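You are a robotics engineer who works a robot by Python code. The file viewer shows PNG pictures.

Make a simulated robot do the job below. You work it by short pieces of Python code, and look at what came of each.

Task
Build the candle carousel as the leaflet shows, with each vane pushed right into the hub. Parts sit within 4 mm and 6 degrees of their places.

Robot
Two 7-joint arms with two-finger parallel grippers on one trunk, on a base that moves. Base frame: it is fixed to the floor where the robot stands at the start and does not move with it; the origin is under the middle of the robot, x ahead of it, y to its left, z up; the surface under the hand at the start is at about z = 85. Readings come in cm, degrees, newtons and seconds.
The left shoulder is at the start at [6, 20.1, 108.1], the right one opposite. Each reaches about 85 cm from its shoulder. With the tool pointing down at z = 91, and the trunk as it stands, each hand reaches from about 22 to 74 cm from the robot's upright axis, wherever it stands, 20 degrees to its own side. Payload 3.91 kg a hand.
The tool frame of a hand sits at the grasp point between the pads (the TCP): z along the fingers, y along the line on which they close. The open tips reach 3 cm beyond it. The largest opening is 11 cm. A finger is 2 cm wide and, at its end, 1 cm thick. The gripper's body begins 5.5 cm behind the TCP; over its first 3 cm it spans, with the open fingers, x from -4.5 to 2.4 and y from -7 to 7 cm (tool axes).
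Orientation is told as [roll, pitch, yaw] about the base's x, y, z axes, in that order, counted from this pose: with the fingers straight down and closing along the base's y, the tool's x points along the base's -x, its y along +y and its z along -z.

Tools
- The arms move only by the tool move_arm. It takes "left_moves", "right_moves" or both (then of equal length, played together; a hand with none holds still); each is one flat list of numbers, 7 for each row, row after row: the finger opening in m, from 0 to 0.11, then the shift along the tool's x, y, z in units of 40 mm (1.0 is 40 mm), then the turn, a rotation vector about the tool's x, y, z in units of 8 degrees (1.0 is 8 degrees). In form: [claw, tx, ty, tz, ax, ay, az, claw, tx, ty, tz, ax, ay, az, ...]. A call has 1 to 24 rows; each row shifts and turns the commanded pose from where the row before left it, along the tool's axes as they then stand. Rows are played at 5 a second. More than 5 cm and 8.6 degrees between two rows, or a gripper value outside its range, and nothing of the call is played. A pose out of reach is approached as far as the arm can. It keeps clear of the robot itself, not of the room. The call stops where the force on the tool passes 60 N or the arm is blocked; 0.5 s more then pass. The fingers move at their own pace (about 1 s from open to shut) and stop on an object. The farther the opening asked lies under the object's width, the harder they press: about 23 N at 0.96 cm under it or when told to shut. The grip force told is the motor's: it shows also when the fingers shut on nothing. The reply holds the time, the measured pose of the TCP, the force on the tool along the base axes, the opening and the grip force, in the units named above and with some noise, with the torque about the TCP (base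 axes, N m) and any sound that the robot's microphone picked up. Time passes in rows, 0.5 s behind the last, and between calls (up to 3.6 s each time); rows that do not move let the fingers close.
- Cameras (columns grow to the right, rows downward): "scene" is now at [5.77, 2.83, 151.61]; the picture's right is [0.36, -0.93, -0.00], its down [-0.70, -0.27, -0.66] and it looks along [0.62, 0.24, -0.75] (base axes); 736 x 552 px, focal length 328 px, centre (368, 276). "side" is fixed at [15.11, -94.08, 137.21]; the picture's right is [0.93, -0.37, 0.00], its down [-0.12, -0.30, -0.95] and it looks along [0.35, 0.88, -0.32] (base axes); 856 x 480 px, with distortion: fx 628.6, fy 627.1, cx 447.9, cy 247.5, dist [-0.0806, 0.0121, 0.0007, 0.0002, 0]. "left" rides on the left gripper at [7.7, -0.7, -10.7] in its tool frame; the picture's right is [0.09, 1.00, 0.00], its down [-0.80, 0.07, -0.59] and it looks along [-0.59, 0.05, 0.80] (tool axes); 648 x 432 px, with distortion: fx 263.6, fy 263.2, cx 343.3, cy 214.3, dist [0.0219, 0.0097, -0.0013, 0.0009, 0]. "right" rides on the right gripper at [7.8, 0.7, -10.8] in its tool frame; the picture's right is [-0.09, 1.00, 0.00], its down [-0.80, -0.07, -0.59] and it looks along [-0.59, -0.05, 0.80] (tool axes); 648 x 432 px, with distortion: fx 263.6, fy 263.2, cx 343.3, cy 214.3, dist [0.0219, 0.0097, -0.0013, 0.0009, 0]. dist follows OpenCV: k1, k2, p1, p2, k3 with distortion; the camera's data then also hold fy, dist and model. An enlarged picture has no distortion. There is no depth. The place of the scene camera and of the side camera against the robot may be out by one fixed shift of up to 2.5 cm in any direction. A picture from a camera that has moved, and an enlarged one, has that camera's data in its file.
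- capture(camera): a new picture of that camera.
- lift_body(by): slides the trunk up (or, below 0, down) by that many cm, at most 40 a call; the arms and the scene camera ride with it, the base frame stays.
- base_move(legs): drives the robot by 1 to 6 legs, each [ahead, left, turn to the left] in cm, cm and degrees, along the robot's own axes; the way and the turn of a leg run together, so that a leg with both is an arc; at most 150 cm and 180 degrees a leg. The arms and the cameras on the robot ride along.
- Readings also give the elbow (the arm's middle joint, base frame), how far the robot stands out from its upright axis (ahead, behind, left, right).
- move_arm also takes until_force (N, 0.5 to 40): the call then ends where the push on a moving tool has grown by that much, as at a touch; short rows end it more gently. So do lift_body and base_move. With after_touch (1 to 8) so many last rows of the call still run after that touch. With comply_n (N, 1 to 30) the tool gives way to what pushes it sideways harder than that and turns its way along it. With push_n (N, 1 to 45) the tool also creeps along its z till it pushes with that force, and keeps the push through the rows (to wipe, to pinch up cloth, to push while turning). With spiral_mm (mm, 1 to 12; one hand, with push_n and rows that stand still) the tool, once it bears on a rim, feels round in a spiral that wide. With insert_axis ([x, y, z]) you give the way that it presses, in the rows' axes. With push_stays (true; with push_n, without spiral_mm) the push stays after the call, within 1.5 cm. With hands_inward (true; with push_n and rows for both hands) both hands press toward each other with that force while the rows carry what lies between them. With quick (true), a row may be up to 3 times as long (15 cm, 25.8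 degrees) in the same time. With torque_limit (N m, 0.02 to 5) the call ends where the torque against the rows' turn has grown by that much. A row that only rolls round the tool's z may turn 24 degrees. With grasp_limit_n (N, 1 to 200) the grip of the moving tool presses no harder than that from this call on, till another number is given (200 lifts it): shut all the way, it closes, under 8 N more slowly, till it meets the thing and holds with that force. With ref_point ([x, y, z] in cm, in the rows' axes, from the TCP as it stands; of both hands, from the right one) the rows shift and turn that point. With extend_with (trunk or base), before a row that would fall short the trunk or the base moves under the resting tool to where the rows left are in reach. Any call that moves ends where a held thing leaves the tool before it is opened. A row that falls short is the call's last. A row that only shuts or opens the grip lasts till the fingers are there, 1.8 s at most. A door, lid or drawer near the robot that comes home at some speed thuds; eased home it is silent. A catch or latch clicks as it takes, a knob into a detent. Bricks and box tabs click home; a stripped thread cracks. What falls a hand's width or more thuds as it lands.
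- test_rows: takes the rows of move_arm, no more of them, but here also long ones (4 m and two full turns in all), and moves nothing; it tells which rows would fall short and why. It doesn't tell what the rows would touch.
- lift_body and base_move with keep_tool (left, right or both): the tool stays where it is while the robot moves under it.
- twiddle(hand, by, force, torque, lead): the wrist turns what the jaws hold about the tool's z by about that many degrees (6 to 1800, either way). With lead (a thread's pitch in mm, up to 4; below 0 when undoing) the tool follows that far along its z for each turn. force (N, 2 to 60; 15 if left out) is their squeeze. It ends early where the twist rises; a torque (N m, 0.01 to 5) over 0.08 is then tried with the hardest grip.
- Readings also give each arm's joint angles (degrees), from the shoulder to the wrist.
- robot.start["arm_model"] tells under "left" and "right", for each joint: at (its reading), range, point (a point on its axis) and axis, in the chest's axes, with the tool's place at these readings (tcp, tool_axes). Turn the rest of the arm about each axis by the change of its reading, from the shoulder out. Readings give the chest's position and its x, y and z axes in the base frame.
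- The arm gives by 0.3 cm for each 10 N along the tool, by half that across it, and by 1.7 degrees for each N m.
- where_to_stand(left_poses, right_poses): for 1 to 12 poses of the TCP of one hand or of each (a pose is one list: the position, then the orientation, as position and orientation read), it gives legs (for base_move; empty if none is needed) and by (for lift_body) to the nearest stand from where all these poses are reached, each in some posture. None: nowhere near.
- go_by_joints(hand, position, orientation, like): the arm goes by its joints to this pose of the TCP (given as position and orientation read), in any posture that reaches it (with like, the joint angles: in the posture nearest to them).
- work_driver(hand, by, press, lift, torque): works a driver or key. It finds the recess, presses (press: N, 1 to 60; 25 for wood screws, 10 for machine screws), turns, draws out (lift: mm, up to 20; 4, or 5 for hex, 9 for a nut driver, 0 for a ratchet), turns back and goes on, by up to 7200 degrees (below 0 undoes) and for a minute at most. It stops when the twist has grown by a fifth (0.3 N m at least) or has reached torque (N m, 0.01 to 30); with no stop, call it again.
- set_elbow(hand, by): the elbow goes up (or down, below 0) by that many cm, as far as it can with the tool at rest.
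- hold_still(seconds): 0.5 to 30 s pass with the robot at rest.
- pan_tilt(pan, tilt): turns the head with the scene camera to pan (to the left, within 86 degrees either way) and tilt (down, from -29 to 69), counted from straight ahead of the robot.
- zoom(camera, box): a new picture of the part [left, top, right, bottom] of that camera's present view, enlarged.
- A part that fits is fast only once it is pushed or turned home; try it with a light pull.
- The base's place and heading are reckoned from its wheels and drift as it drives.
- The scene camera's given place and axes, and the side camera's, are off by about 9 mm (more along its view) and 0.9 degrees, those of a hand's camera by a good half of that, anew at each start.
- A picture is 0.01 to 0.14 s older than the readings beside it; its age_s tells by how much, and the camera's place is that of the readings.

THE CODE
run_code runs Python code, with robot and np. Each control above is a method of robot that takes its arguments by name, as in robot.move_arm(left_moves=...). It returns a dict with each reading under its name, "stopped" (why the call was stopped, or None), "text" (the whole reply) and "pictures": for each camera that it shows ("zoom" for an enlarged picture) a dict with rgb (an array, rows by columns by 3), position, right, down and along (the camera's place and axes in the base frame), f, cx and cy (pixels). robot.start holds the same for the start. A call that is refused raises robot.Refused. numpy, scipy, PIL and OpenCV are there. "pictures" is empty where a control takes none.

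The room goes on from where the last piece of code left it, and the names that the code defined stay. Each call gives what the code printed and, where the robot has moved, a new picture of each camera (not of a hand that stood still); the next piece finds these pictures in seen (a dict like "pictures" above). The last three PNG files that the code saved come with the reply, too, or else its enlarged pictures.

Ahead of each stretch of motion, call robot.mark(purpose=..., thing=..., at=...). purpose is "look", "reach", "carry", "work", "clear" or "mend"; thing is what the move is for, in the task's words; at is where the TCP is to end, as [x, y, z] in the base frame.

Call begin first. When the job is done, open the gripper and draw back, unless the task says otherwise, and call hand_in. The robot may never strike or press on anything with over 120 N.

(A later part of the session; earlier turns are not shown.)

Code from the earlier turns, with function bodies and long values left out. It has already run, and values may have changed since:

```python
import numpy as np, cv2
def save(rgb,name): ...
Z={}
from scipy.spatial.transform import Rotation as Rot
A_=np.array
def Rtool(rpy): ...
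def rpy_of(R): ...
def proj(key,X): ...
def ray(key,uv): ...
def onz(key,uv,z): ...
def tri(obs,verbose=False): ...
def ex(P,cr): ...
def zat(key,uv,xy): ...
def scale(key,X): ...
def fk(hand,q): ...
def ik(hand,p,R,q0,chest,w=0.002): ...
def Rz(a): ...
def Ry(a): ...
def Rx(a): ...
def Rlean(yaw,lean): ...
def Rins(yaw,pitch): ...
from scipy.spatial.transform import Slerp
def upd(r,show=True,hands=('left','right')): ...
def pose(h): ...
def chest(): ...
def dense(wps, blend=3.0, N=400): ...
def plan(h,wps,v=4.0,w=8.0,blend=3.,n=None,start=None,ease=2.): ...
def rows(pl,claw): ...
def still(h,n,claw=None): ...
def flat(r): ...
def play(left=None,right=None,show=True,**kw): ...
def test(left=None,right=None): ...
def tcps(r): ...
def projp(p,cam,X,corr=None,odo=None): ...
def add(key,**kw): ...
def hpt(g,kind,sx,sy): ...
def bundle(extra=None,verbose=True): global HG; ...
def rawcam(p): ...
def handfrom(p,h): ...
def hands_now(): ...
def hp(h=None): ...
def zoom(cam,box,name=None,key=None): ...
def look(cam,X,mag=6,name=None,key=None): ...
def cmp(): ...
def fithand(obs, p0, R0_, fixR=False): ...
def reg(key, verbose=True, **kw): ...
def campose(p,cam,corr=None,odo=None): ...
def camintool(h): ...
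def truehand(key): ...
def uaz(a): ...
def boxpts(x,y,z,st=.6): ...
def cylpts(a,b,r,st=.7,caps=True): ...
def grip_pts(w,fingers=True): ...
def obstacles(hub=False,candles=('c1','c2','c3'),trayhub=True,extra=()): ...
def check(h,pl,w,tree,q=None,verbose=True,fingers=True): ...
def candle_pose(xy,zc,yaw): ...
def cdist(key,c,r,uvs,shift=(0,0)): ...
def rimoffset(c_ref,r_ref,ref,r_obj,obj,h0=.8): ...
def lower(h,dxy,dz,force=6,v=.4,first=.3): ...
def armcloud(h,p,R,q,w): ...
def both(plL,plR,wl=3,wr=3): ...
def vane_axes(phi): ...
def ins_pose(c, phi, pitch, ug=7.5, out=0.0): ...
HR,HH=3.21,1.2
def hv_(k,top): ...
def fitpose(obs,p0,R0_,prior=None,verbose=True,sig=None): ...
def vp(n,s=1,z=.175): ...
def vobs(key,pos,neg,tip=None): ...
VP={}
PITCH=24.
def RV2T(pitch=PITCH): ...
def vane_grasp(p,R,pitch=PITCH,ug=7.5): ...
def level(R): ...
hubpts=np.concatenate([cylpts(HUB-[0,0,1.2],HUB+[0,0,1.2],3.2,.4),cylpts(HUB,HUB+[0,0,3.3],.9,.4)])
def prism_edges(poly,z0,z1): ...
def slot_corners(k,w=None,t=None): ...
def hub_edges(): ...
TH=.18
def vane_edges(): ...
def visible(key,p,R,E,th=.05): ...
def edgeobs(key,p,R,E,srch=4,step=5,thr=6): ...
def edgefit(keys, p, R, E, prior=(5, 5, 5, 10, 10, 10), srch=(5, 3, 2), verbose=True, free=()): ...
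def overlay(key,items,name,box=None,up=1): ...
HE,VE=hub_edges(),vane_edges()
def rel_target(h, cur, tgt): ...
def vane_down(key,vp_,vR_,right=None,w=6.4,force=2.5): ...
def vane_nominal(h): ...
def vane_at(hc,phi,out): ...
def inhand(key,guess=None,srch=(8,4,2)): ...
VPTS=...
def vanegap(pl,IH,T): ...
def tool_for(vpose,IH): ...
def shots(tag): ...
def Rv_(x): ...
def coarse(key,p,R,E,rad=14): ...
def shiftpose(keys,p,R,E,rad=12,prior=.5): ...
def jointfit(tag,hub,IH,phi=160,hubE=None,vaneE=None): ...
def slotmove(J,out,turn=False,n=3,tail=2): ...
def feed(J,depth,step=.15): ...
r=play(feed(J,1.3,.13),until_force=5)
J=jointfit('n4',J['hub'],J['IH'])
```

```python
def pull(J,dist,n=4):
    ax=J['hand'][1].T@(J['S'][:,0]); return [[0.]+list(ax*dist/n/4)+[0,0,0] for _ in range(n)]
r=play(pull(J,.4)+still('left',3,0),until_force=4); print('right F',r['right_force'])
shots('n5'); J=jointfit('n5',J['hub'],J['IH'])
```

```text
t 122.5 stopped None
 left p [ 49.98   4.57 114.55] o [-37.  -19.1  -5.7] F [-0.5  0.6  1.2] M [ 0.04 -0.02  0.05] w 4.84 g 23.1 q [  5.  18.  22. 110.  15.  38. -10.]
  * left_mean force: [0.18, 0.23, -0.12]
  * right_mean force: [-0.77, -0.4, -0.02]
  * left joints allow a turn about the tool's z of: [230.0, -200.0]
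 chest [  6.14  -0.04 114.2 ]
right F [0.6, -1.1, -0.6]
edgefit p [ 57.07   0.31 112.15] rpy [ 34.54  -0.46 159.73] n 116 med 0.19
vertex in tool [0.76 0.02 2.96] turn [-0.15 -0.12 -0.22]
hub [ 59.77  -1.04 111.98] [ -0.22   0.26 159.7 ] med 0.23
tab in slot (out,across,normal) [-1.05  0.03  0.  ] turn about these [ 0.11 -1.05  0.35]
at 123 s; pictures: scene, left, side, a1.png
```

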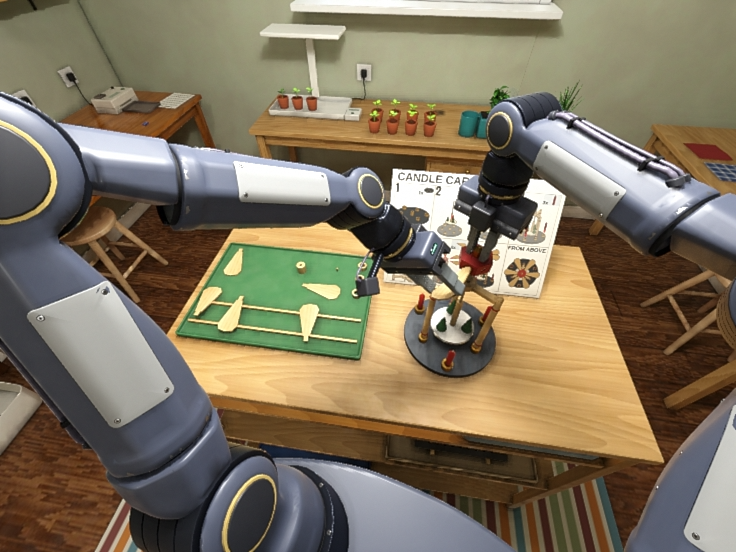

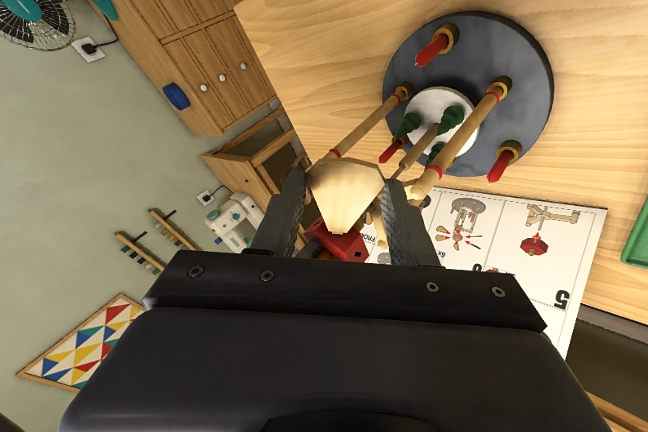

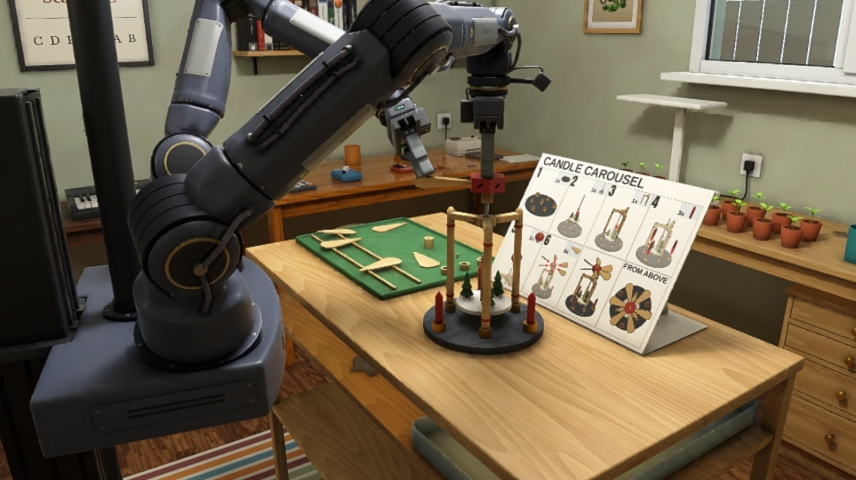

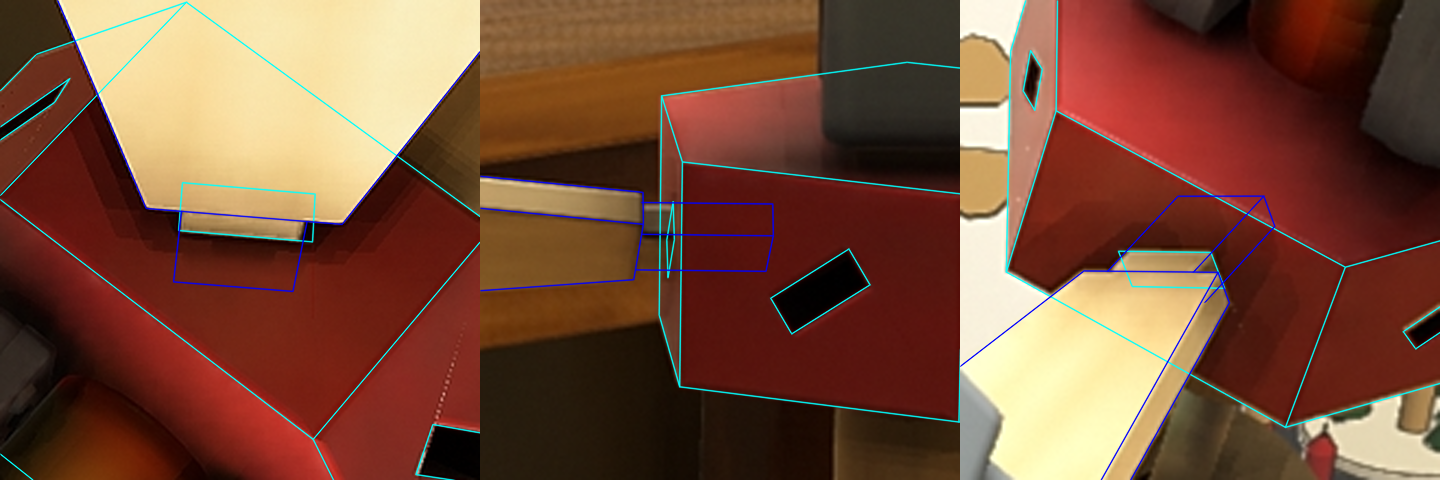

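```python
def counter(J,dist,n):
    ax=hp('right')[1].T@(J['S'][:,0]); return [[0.]+list(ax*dist/n/4)+[0,0,0] for _ in range(n)]
Lr=feed(J,.34,.17)+feed(J,.5,.1)+still('left',3,0); Rr=still('right',2,0)+counter(J,.4,5)+still('right',3,0)
r=play(Lr,Rr)
shots('n6'); J=jointfit('n6',J['hub'],J['IH'])
```

```text
t 124.6 stopped None
 left p [ 50.52   4.43 114.42] o [-37.1 -18.5  -6.4] F [-9.   3.4 -0.7] M [ 0.05  0.21 -0.27] w 4.84 g 23.1 q [  5.  19.  22. 108.  14.  39. -10.]
 right p [ 59.68  -0.85 116.37] o [ -0.2   0.8 155.7] F [ 8.8 -3.2  0. ] M [-0.04 -0.3   0.04] w 1.67 g 23.6 q [ -10.   50.   38.   62.  -44.   91. -110.]
  * left_mean force: [-9.53, 3.38, 0.15]
  * right_mean force: [9.36, -3.16, 0.45]
  * left joints allow a turn about the tool's z of: [230.0, -200.0]
  * right joints allow a turn about the tool's z of: [330.0, -70.0]
 chest [  6.14  -0.04 114.2 ]
edgefit p [ 57.45   0.07 112.02] rpy [ 34.83  -0.48 159.41] n 116 med 0.12
vertex in tool [ 0.78 -0.    2.93] turn [ 0.09  0.62 -0.35]
hub [ 59.77  -1.2  111.95] [ -0.29   1.18 159.51] med 0.2
tab in slot (out,across,normal) [-1.39  0.02 -0.01] turn about these [ 0.19 -1.61  0.65]
at 125 s; pictures: scene, left, side, a1.png
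```

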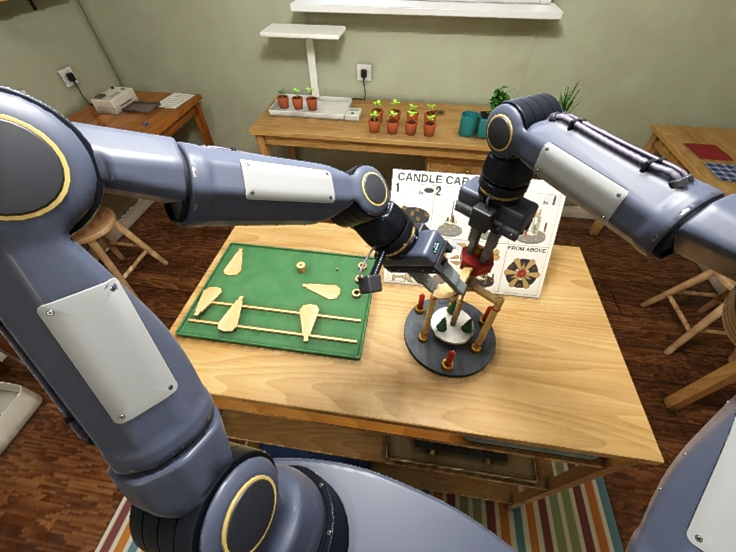

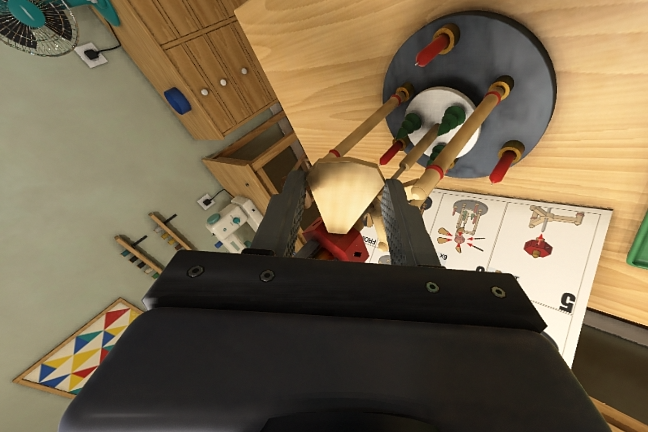

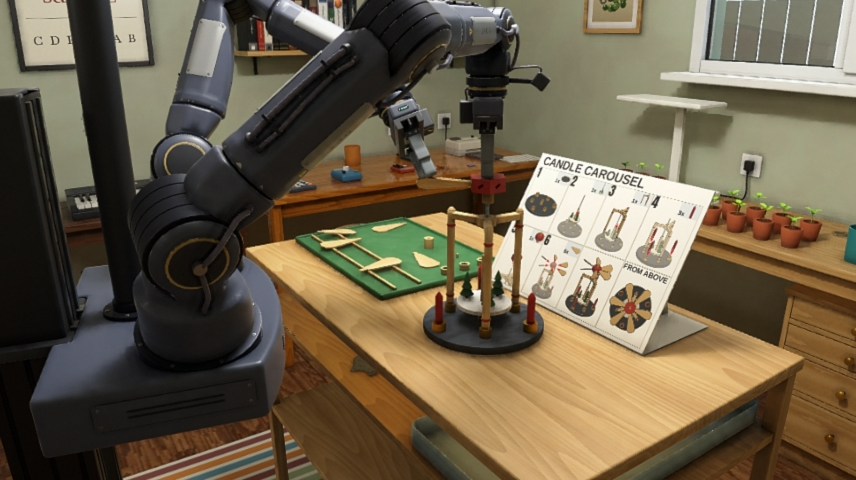

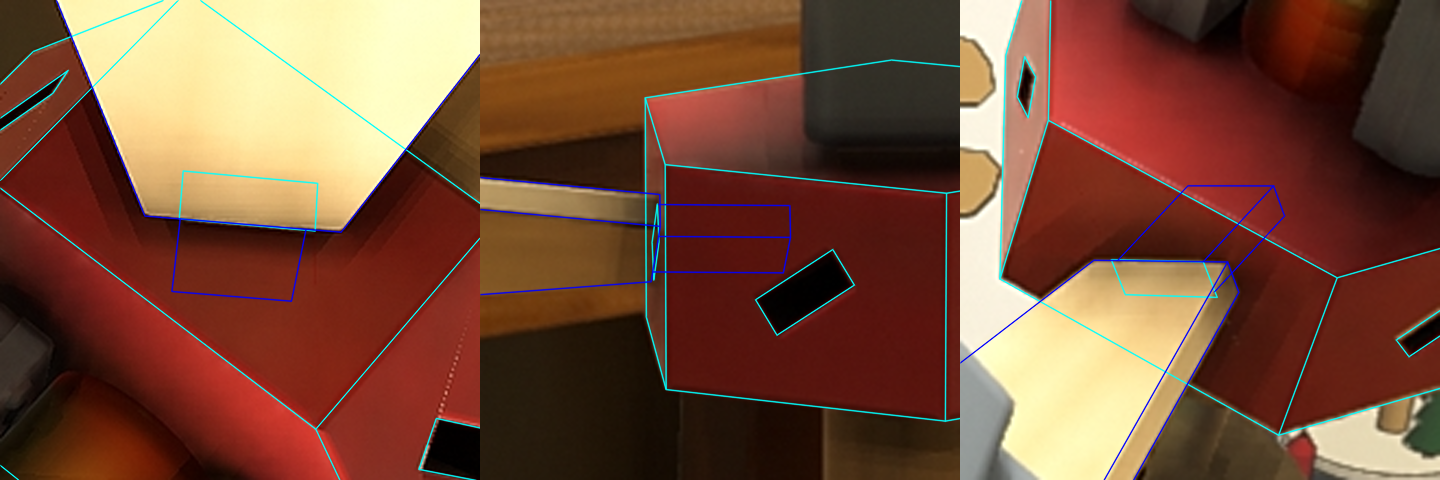

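```python
Lr=pull(J,.5,3)+pull(J,.3,2)+still('left',3,0); Rr=counter(J,-.4,3)+still('right',5,0)
r=play(Lr,Rr)
shots('n7'); J=jointfit('n7',J['hub'],J['IH'])
```

```text
t 126.3 stopped None
 left p [ 50.05   4.66 114.58] o [-37.2 -19.3  -5.7] F [ 0.1  0.7 -0.5] M [-0.03 -0.05  0.03] w 4.89 g 23.0 q [  5.  18.  22. 110.  15.  38. -10.]
 right p [ 59.78  -0.76 116.2 ] o [ -0.1   0.1 155.9] F [-0.8 -0.6  0.9] M [0.03 0.01 0.  ] w 1.67 g 22.6 q [ -10.   51.   38.   61.  -44.   92. -110.]
  * left_mean force: [0.58, 0.5, -0.13]
  * right_mean force: [-0.48, 0.19, 1.17]
  * left joints allow a turn about the tool's z of: [230.0, -200.0]
  * right joints allow a turn about the tool's z of: [330.0, -70.0]
 chest [  6.13  -0.05 114.21]
edgefit p [ 57.16   0.11 111.99] rpy [ 34.45  -0.68 159.35] n 112 med 0.22
vertex in tool [0.76 0.01 2.96] turn [-0.2  -0.56 -0.4 ]
hub [ 59.71  -1.16 111.94] [ -0.21   0.36 159.64] med 0.22
tab in slot (out,across,normal) [-1.08  0.03 -0.02] turn about these [ 0.05 -1.54  0.27]
at 126 s; pictures: scene, left, side, a1.png
```

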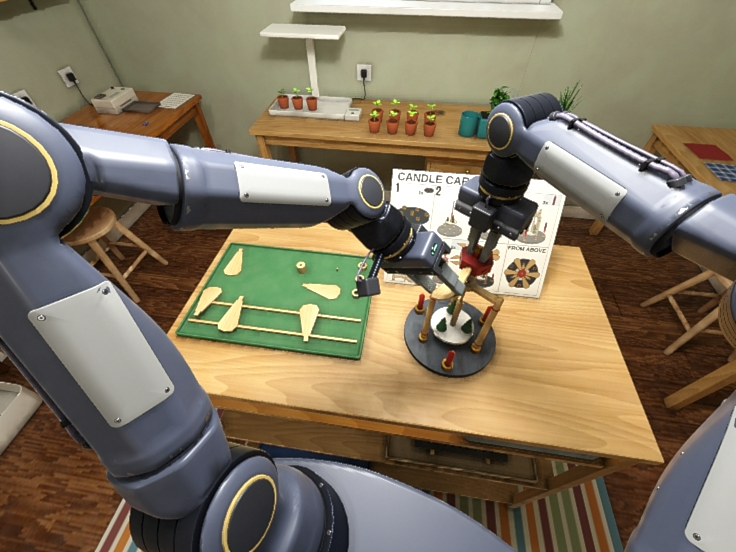

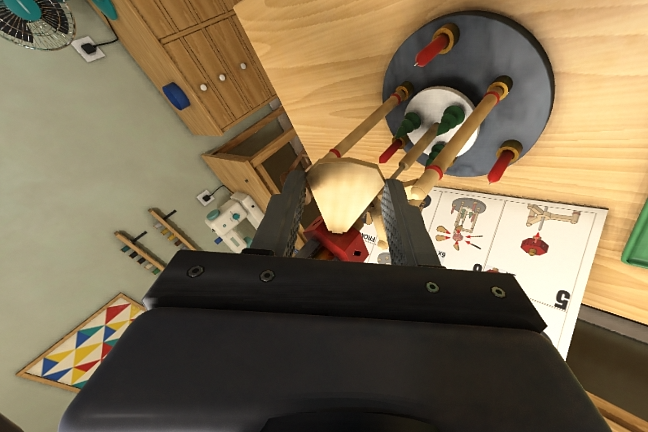

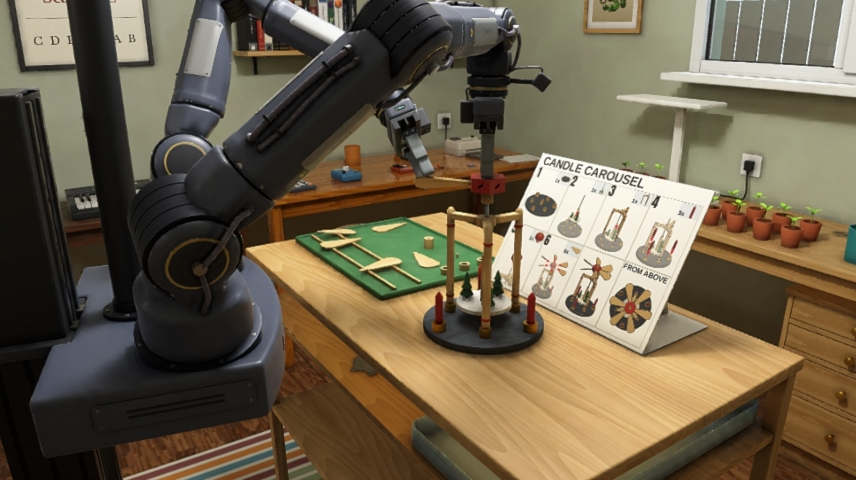

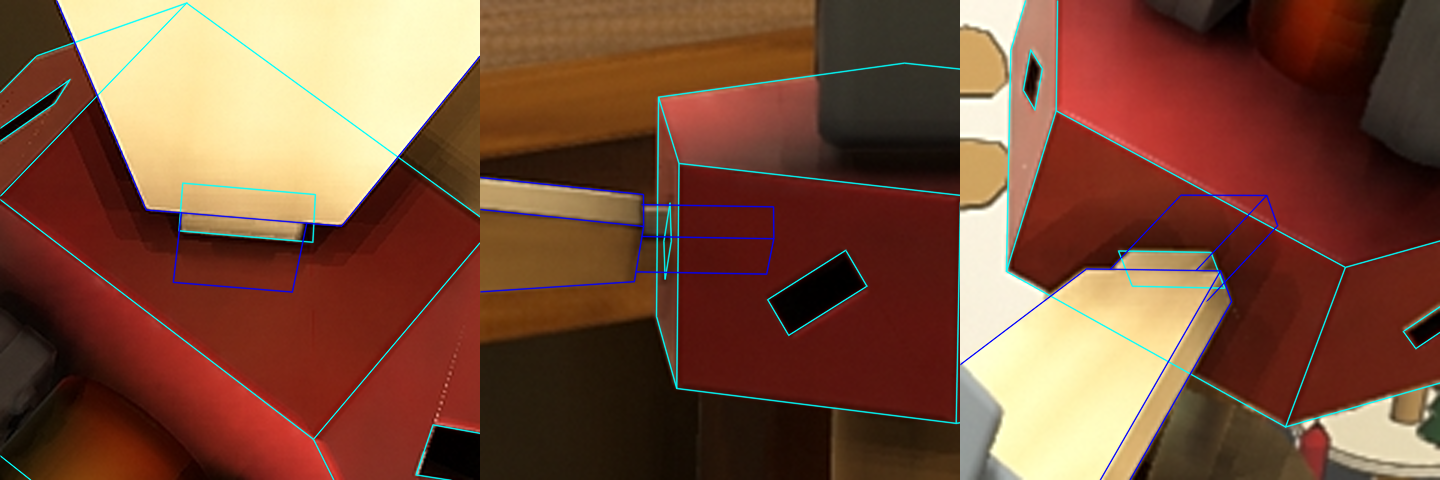

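```python
r=play(feed(J,.5,.125)+still('left',1,0),until_force=3.5)
shots('n8'); J=jointfit('n8',J['hub'],J['IH'])
assert J['e'][0]<-1.35
robot.mark(purpose="clear",thing="first vane",at=list(pose('left')[0]+5*J['S'][:,2]))
r=play(still('left',1,6.4))
shots('n9')
def fitvane(keys,vpose,hub,k=None):
    a,b=edgefit(keys,*vpose,VE,srch=(9,5,3,2),prior=(.2,.2,.2,5,5,5),verbose=False); return a,b
save(Z['s_n9']['rgb'],'a2.png'); save(Z['c_n9']['rgb'],'a3.png')
```

```text
t 127.7 stopped None
 left p [ 50.43   4.44 114.53] o [-37.1 -19.   -5.9] F [-3.3  0.9 -0.9] M [ 0.03  0.07 -0.05] w 4.89 g 23.4 q [  5.  18.  22. 109.  14.  38. -10.]
  * left joints allow a turn about the tool's z of: [230.0, -200.0]
 chest [  6.13  -0.04 114.21]
edgefit p [ 57.41   0.13 111.94] rpy [ 34.57  -0.41 159.57] n 117 med 0.14
vertex in tool [0.77 0.01 2.94] turn [-0.1   0.06 -0.37]
hub [ 59.77  -1.23 111.95] [ -0.2    0.57 159.68] med 0.21
tab in slot (out,across,normal) [-1.39 -0.03  0.  ] turn about these [ 0.04 -1.16  0.26]
t 128.8 stopped None
 left p [ 50.62   4.51 114.41] o [-37.  -18.9  -5.9] F [-0.2  0.5  0.1] M [0.   0.01 0.  ] w 6.37 g 0.1 q [  5.  18.  22. 108.  14.  39. -10.]
  * left_mean force: [-2.15, 1.11, -0.27]
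  * right_mean force: [1.71, -1.19, 1.46]
  * left joints allow a turn about the tool's z of: [230.0, -200.0]
 chest [  6.14  -0.04 114.21]
at 129 s; pictures: scene, left, side, a1.png, a2.png, a3.png
```

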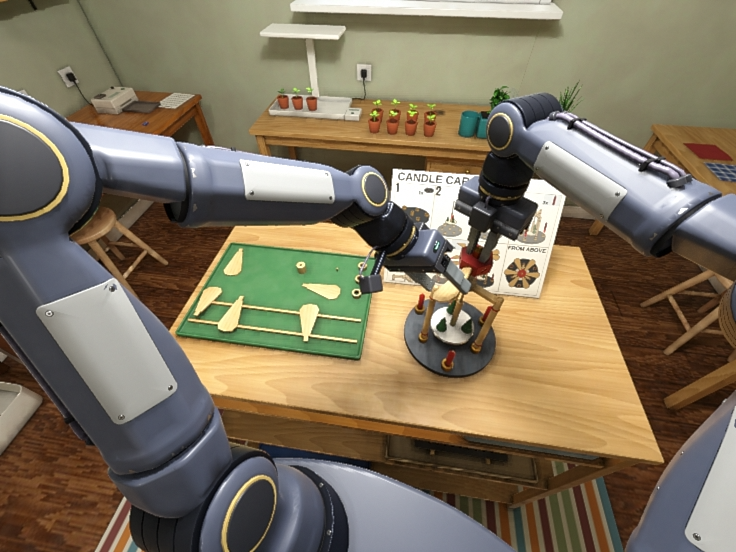

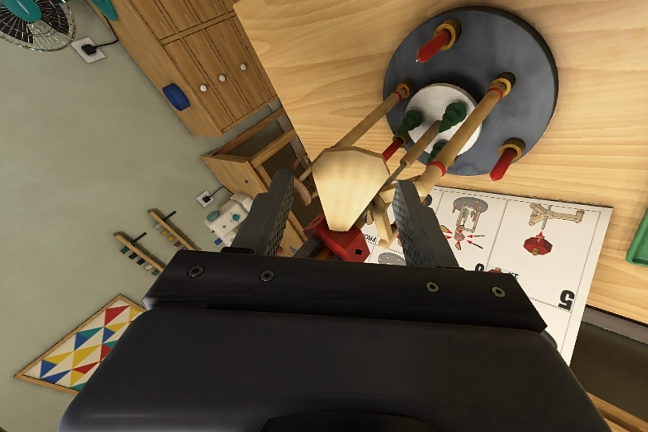

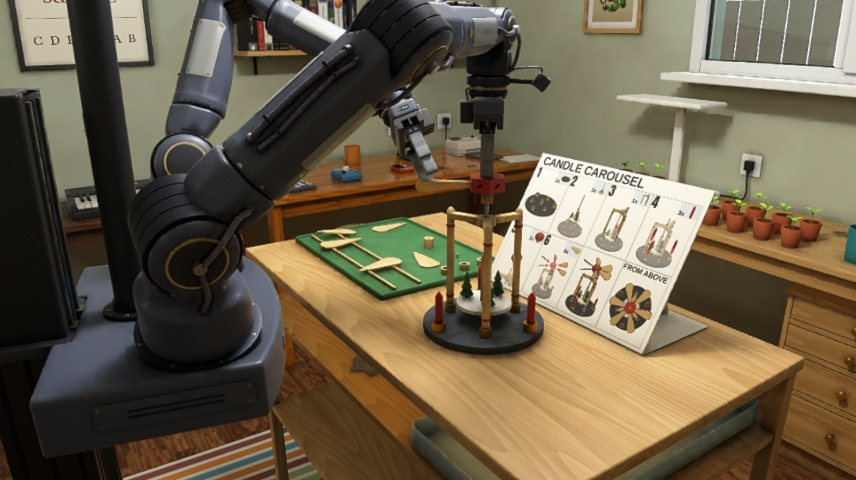

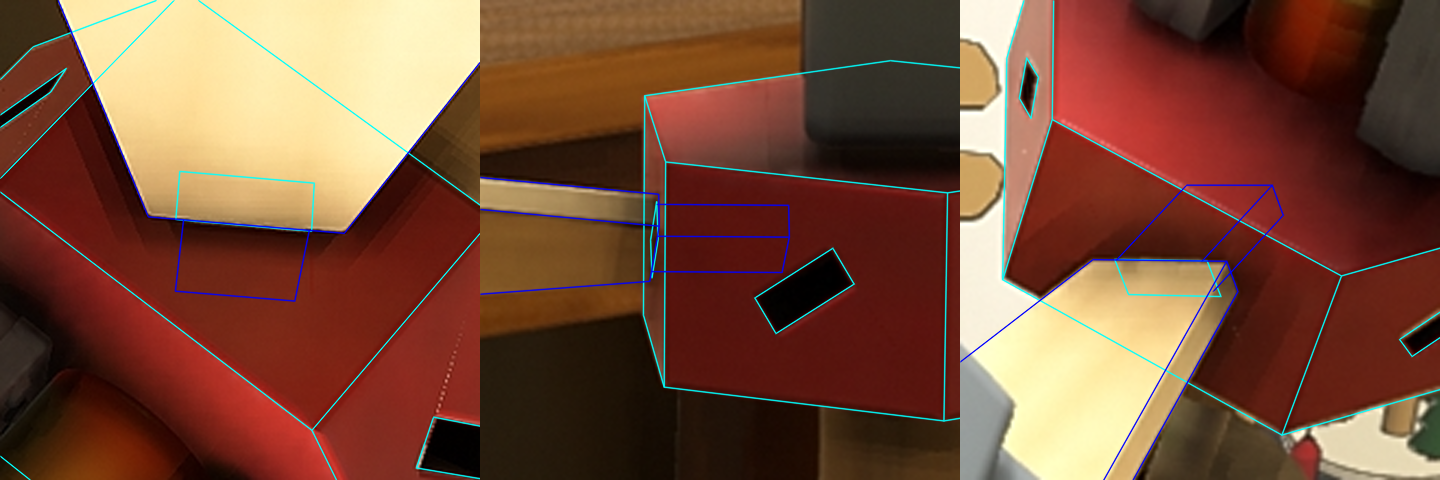

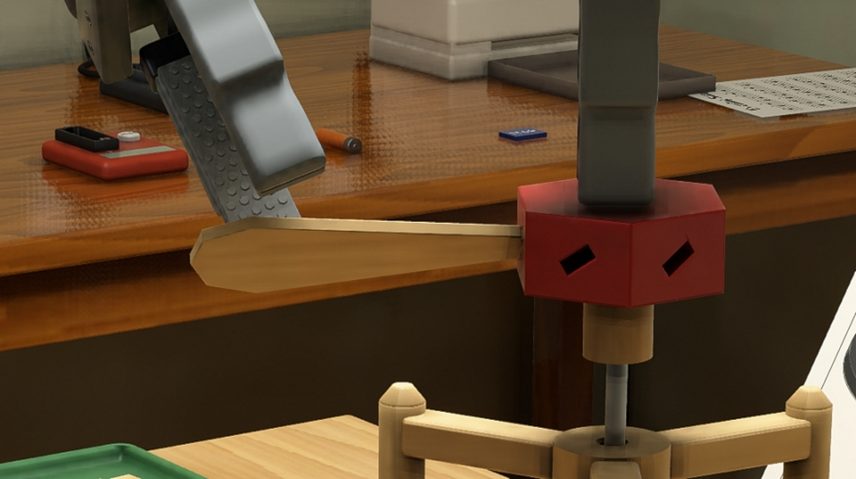

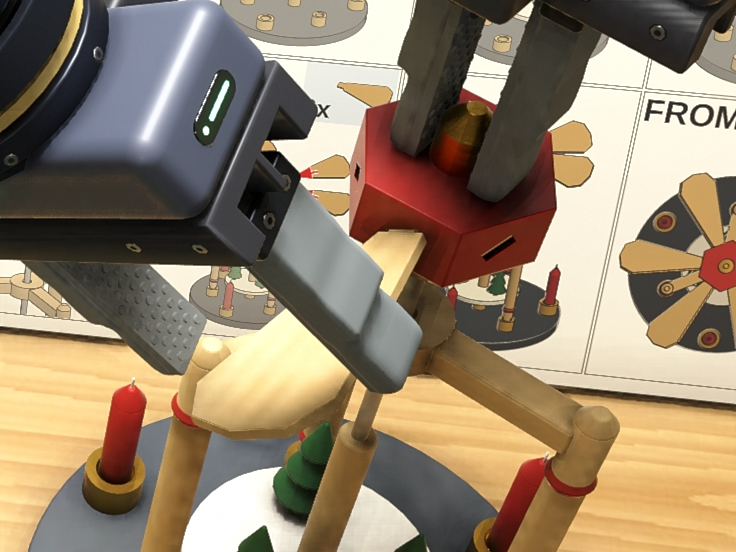

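```python
def seated(keys,hub,k,verbose=True):
    S=hub[1]@np.stack(vane_axes(60*k),1); sc=hub[0]+S[:,0]*HR*np.cos(np.pi/6)
    best=None
    for dv,dn in ((3,-2),(1.5,-1),(4,-3.5),(3,0)):
        b=S@Rv_([0,dv,dn]); a=sc+.04*S[:,0]
        a,b=edgefit(keys,a,b,BE,srch=(5,3,2),prior=(.15,.1,.1,4,4,4),verbose=False)
        sc_=sum(sum(o[3] for o in edgeobs(kk,a,b,BE,1.5) if abs((proj(kk,a+b@o[0])[0]-o[1])@o[2])<.8) for kk in keys)
        if best is None or sc_>best[0]: best=(sc_,a,b)
    _,a,b=best; rv=np.degrees(Rot.from_matrix(S.T@b).as_rotvec())
    if verbose: print('face',k,'shoulder in slot',S.T@(a-sc),'turn',rv,'total',np.linalg.norm(rv).round(1),'score',round(best[0]))
    return a,b
BE=prism_edges([(0,-.78),(7.5,-2.47),(8.9,-1.72),(9.3,0),(8.9,1.72),(7.5,2.47),(0,.78)],-TH,TH)
def fithub(keys,hub):
    h0=shiftpose(keys,*hub,HE); return edgefit(keys,h0,hub[1],HE,prior=(1,1,1,2,2,5))
hub=fithub(['s_n9','c_n9'],J['hub'])
a,b=seated(['s_n9','c_n9'],hub,0)
overlay('s_n9',[(a,b,BE,(0,0,255))],'a1.png',(170,150,560,330),3); overlay('c_n9',[(a,b,BE,(0,0,255))],'a2.png',(170,200,470,460),3);
```

```text
edgefit p [ 59.77  -0.95 111.9 ] rpy [ -0.29   0.45 160.09] n 371 med 0.29
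face 0 shoulder in slot [ 0.05 -0.01 -0.01] turn [ 0.26  1.94 -1.5 ] total 2.5 score 266
at 129 s; pictures: a1.png, a2.png
```

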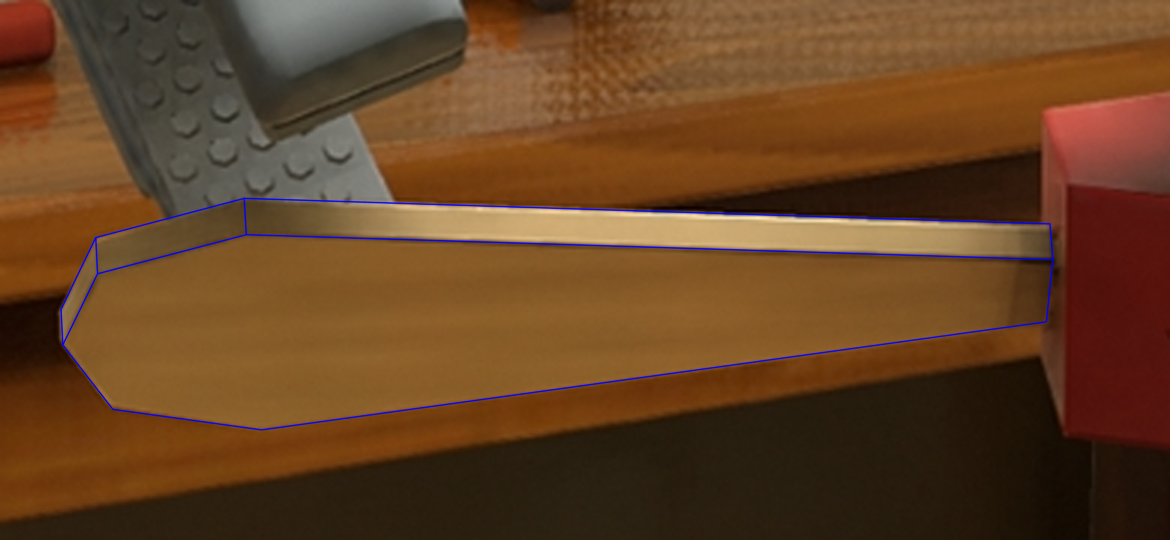

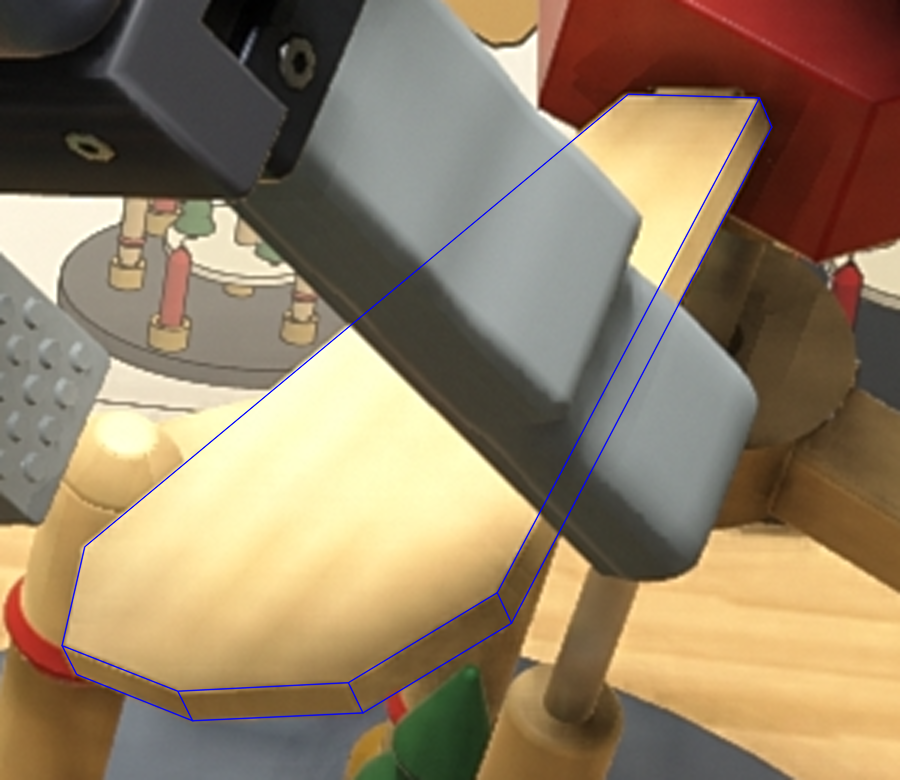

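```python
HUB0=A_([59.64,-.88,111.92])
def vanecloud(az):
    out=[]
    for a in az:
        p,R=vane_at(HUB0,a,0); out.append(VPTS[VPTS[:,0]>0]@R.T+p)
    return out
def Tnow(az,knob=True): return obstacles(candles=('A','C','E'),trayhub=False,extra=[hubpts]+vanecloud(az))
def hub_in_right(hub,tag):
    look('right',hub[0]+[0,0,1],3,None,'r_'+tag); h0=shiftpose(['r_'+tag],*hub,HE,rad=16,prior=2)
    a,b=edgefit(['r_'+tag],h0,hub[1],HE,prior=[.5,.5,.1,.5,.5,2],verbose=False); pt,Rt=truehand('r_'+tag)
    return Rt.T@(a+b@A_([0,0,1.9])-pt)
def turn_rows(hub,tag,delay=5,ang=-60.):
    kn=hub_in_right(hub,tag); p,R=pose('right'); print('knob in right tool',kn)
    k0=p+R@kn; k1=k0+(HUB0-hub[0])*[1,1,0]
    yaw=np.degrees(np.arctan2(hub[1][1,0],hub[1][0,0])); ang=((160-yaw+30)%60-30)+ang
    R1=Rz(ang)@R; p1=k1-R1@kn
    a=plan('right',[(p1,R1)],n=7,ease=2)
    R2=Rlean(156,0); p2=k1-R2@A_([0,0,kn[2]])
    b=plan('right',[(p2,R2)],n=5,ease=1.5,start=a[-1])
    pl=[a[0]]*delay+a+[a[-1]]*4+b[1:]
    cl=[0]*(delay+7+1)+[2.8]*(3+5)
    return pl,rows(pl,cl)
def fetch_plan(i,vias,J,h=2.6,v=4.2,w=8.3,pitch=PITCH,vpose=None):
    vpose=vpose or (VP[i][0],level(VP[i][1]))
    gp,gR=vane_grasp(*vpose,pitch); p,R=pose('left'); pre=gp+[0,.2,h]
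    wps=[(p+4*J['S'][:,2]+2.5*J['S'][:,0],R)]+[(A_(a,float),b if np.ndim(b) else Slerp([0,1],Rot.from_matrix([R,gR]))(b).as_matrix()) for a,b in vias]+[(pre+[0,0,4],gR),(pre,gR)]
    return plan('left',wps,v=v,w=w,blend=2.2),gp
plL,gp=fetch_plan(3,[([44,24,112],.5)],J); plR,Rr=turn_rows(hub,'t1')
check('left',plL,6.4,Tnow([160,130,100])); both(plL,plR,6.4,2); Lr=rows(plL,6.4); test(Lr,Rr); print(np.abs(A_(Rr)[:,4:]).max(0))
```

```text
knob in right tool [0.2  0.01 2.4 ]
left hand gap [ 0.1  0.2  0.6  3.8  4.7  7.4 10.8 14.2 17.7 20.2 23.  26.1 29.4 32.8 35.8 36.7 36.9] arm gap 17.5 low 89.3 ik 0.02 q [ 57.  24.   6. 114.  17.   8. -61.]
arms gap [ 3.9  4.4  6.1  8.6 10.8 13.1 16.1 19.7 23.8 27.8 27.8 28.  28.1 28.3 28.6 28.9 29.1 29.1 29.1 29.  29.  29. ]
21 rows; every row is in reach
[0.   0.   2.05]
at 129 s; pictures: scene, side, 493_zoom.png
```

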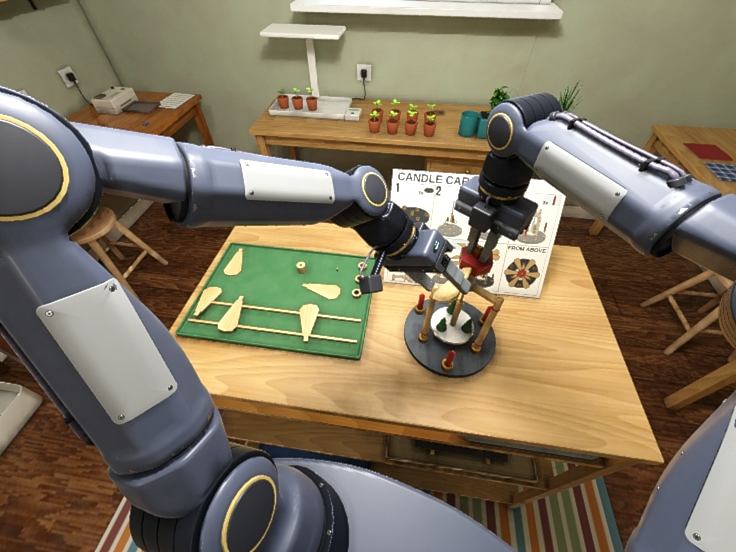

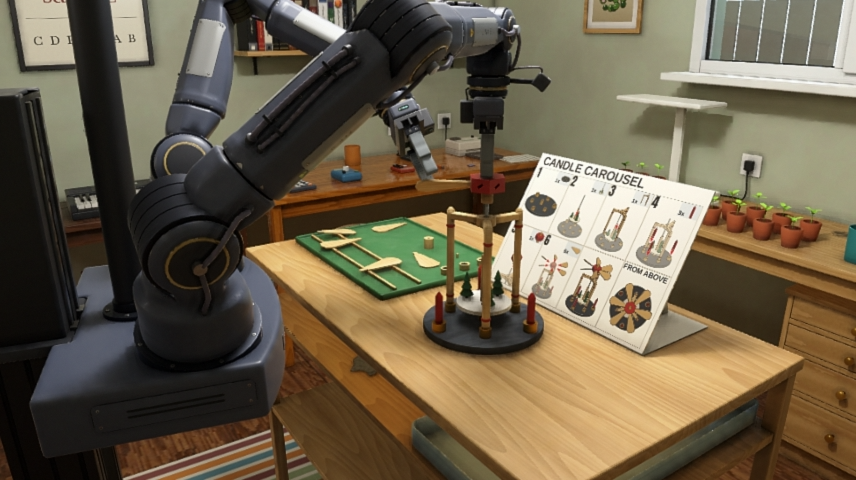

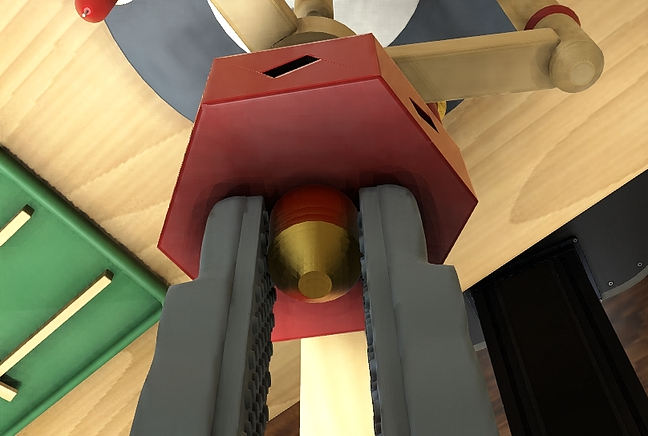

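```python
def turn_rows(hub,tag,delay=4,ang=-60.):
    kn=hub_in_right(hub,tag); p,R=pose('right'); print('knob in right tool',kn)
    k0=p+R@kn; k1=k0+(HUB0-hub[0])*[1,1,0]
    yaw=np.degrees(np.arctan2(hub[1][1,0],hub[1][0,0])); ang=((160-yaw+30)%60-30)+ang
    R1=Rz(ang)@R; p1=k1-R1@kn
    a=plan('right',[(p1,R1)],n=10,ease=2)
    Rb=Rlean(156,0); roll=np.degrees(Rot.from_matrix(R1.T@Rb).as_rotvec()[2])
    b=[(p1,R1@Rz(roll*t)) for t in (.2,.5,.8,1.)]
    p2=k1-Rb@A_([0,0,2.6])
    lift=A_([0,0,max(0,p2[2]-p1[2])])
    pl=[a[0]]*delay+a+[a[-1]]*3+[(p1+lift,R1)]+[(q+lift,Q) for q,Q in b]+[(p2,Rb)]
    cl=[0]*(delay+10)+[2.8]*9
    Rr=rows(pl,cl)
    for r_ in Rr:
        if abs(r_[6])>1.07: r_[1:6]=[0]*5
    return pl,Rr
plR,Rr=turn_rows(hub,'t1'); both(plL,plR,6.4,2); print(np.round(A_(Rr)[:,1:],2)[12:])
robot.mark(purpose="reach",thing="second vane, while the hub is turned to the next slot",at=list(gp))
r=play(Lr,Rr); cmp()
def see_vane(i,tag,vpose=None,rad=16):
    a,b=vpose or (VP[i][0],level(VP[i][1])); key='l_'+tag
    look('left',a+b@A_([4.5,0,0]),2.4,None,key)
    sh=coarse(key,a,b,VE,rad); c=a+b@A_([6,0,0]); a=a+(onz(key,proj(key,c)[0]+sh,c[2])-c)
    a,b=edgefit([key],a,b,VE,srch=(6,3,2),prior=[1,1,.2,.4,.4,5])
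    overlay(key,[(a,b,VE,(255,0,0))],'a1.png',(130,20,530,380),2); return a,b
vq=see_vane(3,'v3a')
look('scene',HUB0+[0,2,0],4,'a2.png','c_t1');
```

```text
knob in right tool [0.2  0.01 2.41]
arms gap [ 3.9  4.4  6.1  8.6 10.8 13.3 16.6 20.1 23.6 27.4 27.8 28.  28.1 28.3 28.6 28.9 29.1 29.1 29.1 29.1 29.1 29.  29.  29. ]
[[-0.   -0.   -0.   -0.    0.    0.7 ]
 [-0.   -0.   -0.   -0.    0.    0.23]
 [ 0.    0.    0.    0.    0.    0.  ]
 [ 0.    0.    0.    0.    0.    0.  ]
 [ 0.    0.    0.    0.    0.    0.  ]
 [ 0.   -0.   -0.05  0.    0.   -0.  ]
 [ 0.    0.    0.    0.    0.   -1.5 ]
 [ 0.    0.    0.    0.    0.   -2.26]
 [ 0.    0.    0.    0.    0.   -2.26]
 [ 0.    0.    0.    0.    0.   -1.5 ]
 [ 0.02  0.05  0.    0.   -0.02 -0.  ]]
t 134.6 stopped None
 left p [41.65 50.74 92.35] o [ -0.3 -24.   12.5] F [0.3 0.8 0.7] M [ 0.03  0.   -0.03] w 6.37 g 0.0 q [ 56.  26.   4. 113.  22.   8. -66.]
 right p [ 59.87  -0.76 116.5 ] o [  0.3   0.1 156.1] F [0.  0.4 0.7] M [ 0.    0.02 -0.01] w 2.76 g 0.0 q [ -11.   51.   38.   60.  -44.   92. -111.]
  * left joints allow a turn about the tool's z of: [190.0, -280.0]
  * right joints allow a turn about the tool's z of: [320.0, -70.0]
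 chest [  6.18   0.08 114.09]
left cam-derived [41.8  50.7  92.36] [ -0.22 -23.92  12.49] minus reading [ 0.15 -0.04  0.01]
right cam-derived [ 59.83  -0.77 116.49] [  0.36   0.04 156.07] minus reading [-0.04 -0.01 -0.01]
edgefit p [49.73 52.52 86.91] rpy [  -0.05    0.35 -167.53] n 151 med 0.16
at 135 s; pictures: scene, right, left, side, a1.png, a2.png
```

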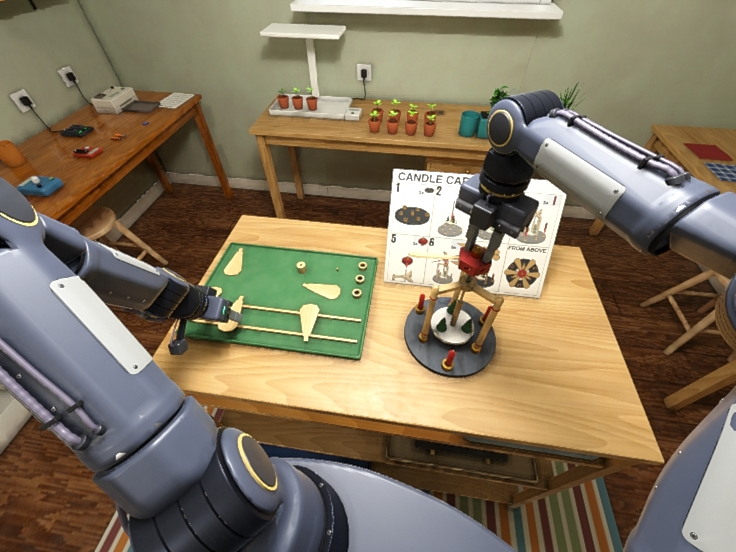

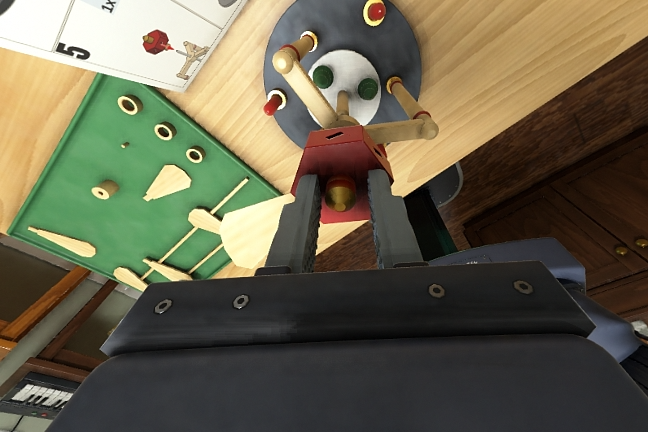

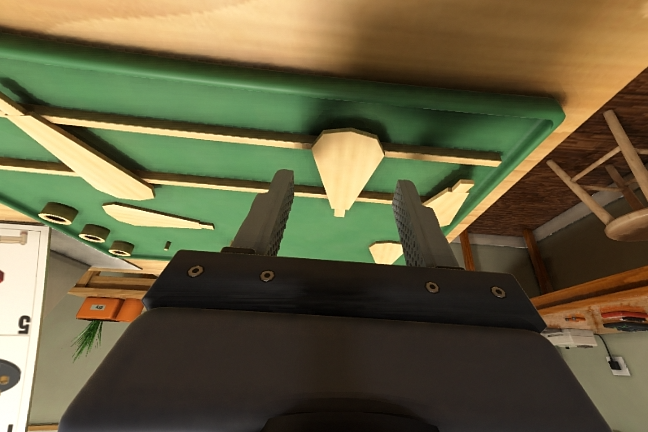

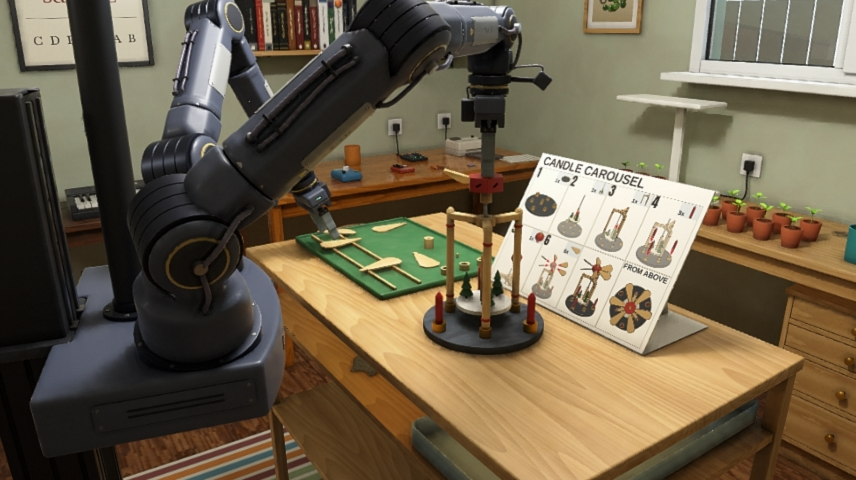

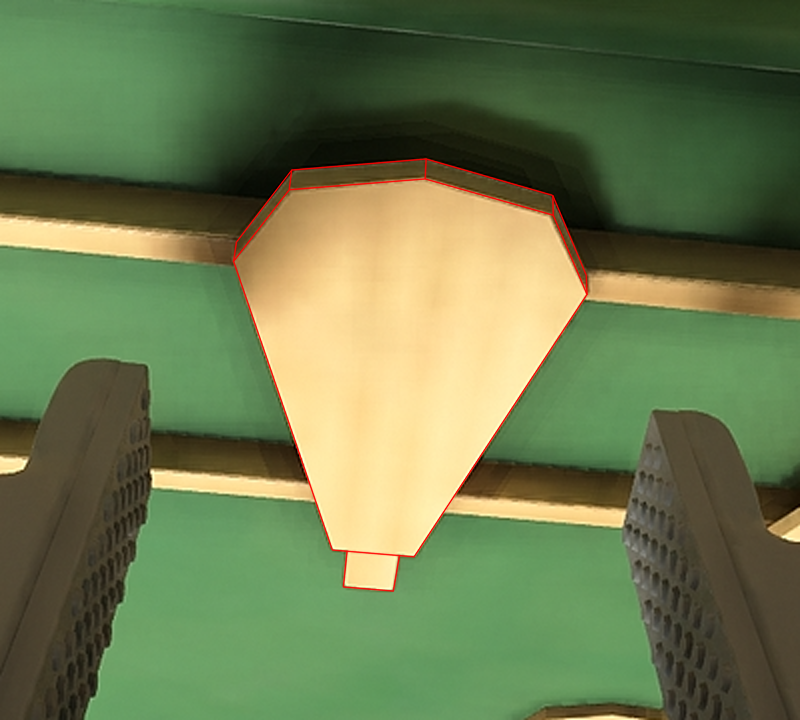

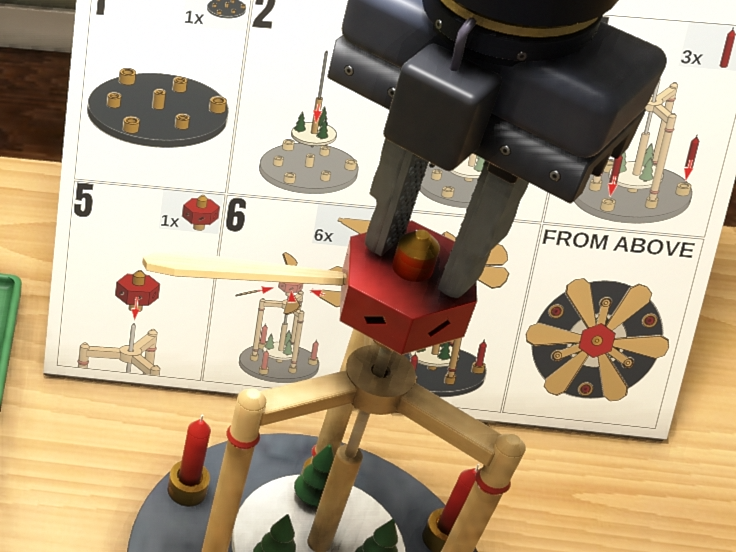

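```python
r=vane_down('l_v3a',vq[0],level(vq[1]))
r=play(still('left',2,0))
look('left',vq[0]+vq[1]@A_([4.5,0,0]),2.2,None,'l_v3c'); (a,b),IH=inhand('l_v3c'); overlay('l_v3c',[(a,b,VE,(255,0,0))],'a1.png',(180,60,480,340),2)
def measure_hub(tag,yaw0=160):
    look('side',HUB0,6,None,'s_'+tag); look('scene',HUB0,6,None,'c_'+tag); ks=['s_'+tag,'c_'+tag]; best=None
    for dy in (-12,-8,-4,0,4,8,12):
        a,b=edgefit(ks,shiftpose(ks,HUB0,Rz(yaw0+dy),HE,rad=8),Rz(yaw0+dy),HE,prior=(1,1,1,1,1,5),verbose=False)
        sc_=sum(sum(o[3] for o in edgeobs(kk,a,b,HE,1.5) if abs((proj(kk,a+b@o[0])[0]-o[1])@o[2])<.6) for kk in ks)
        if best is None or sc_>best[0]: best=(sc_,a,b)
    print('hub',best[1],Rot.from_matrix(best[2]).as_euler('xyz',degrees=True),round(best[0])); return best[1],best[2]
hub=measure_hub('t1b')
a,b=seated(['s_t1b','c_t1b'],hub,-1)
im=[overlay(k,[(*hub,HE,(0,255,255)),(a,b,BE,(0,0,255))],None)[:479,:736] for k in ('s_t1b','c_t1b')]; save(np.concatenate(im,1),'a2.png')
```

```text
move [ 0.14  0.09 -2.48] [ 0.21 -0.03  0.07]
t 137.3 stopped stopped in row 6 (left hand): the force on the tool changed by as much as was asked; the commanded pose now lies on the row's line, as far along as the tool got
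 left p [41.69 50.85 90.04] o [ -0.2 -24.   12.5] F [ 0.4 -0.1  0.1] M [-0.03  0.   -0.02] w 6.37 g 0.1 q [ 59.  30.   7. 112.  22.   5. -68.]
  * left joints allow a turn about the tool's z of: [190.0, -290.0]
  * stopped in row 6 (left hand): the force on the tool changed by as much as was asked; the commanded pose now lies on the row's line, as far along as the tool got
 chest [  6.2    0.1  114.08]
height over plan [-0.1   0.02  0.17]
t 139.5 stopped None
 left p [41.82 50.74 89.92] o [ -0.2 -24.2  12.6] F [-0.7  1.   1.7] M [-0.03 -0.01  0.01] w 4.85 g 22.9 q [ 60.  30.   8. 112.  22.   4. -68.]
  * left_mean force: [-0.03, 0.1, 0.89]
  * right_mean force: [0.12, -0.03, 0.0]
  * left joints allow a turn about the tool's z of: [200.0, -290.0]
 chest [  6.17   0.07 114.09]
edgefit p [50.25 52.62 86.74] rpy [  -0.19    0.71 -167.44] n 94 med 0.16
vertex in tool [0.46 0.04 3.42] turn [-0.19  0.49  0.11]
hub [ 59.65  -0.66 111.89] [  1.52   0.86 159.04] 250
face -1 shoulder in slot [ 0.01  0.03 -0.02] turn [ 0.35  2.41 -3.22] total 4.0 score 189
at 140 s; pictures: scene, left, side, a1.png, a2.png
```

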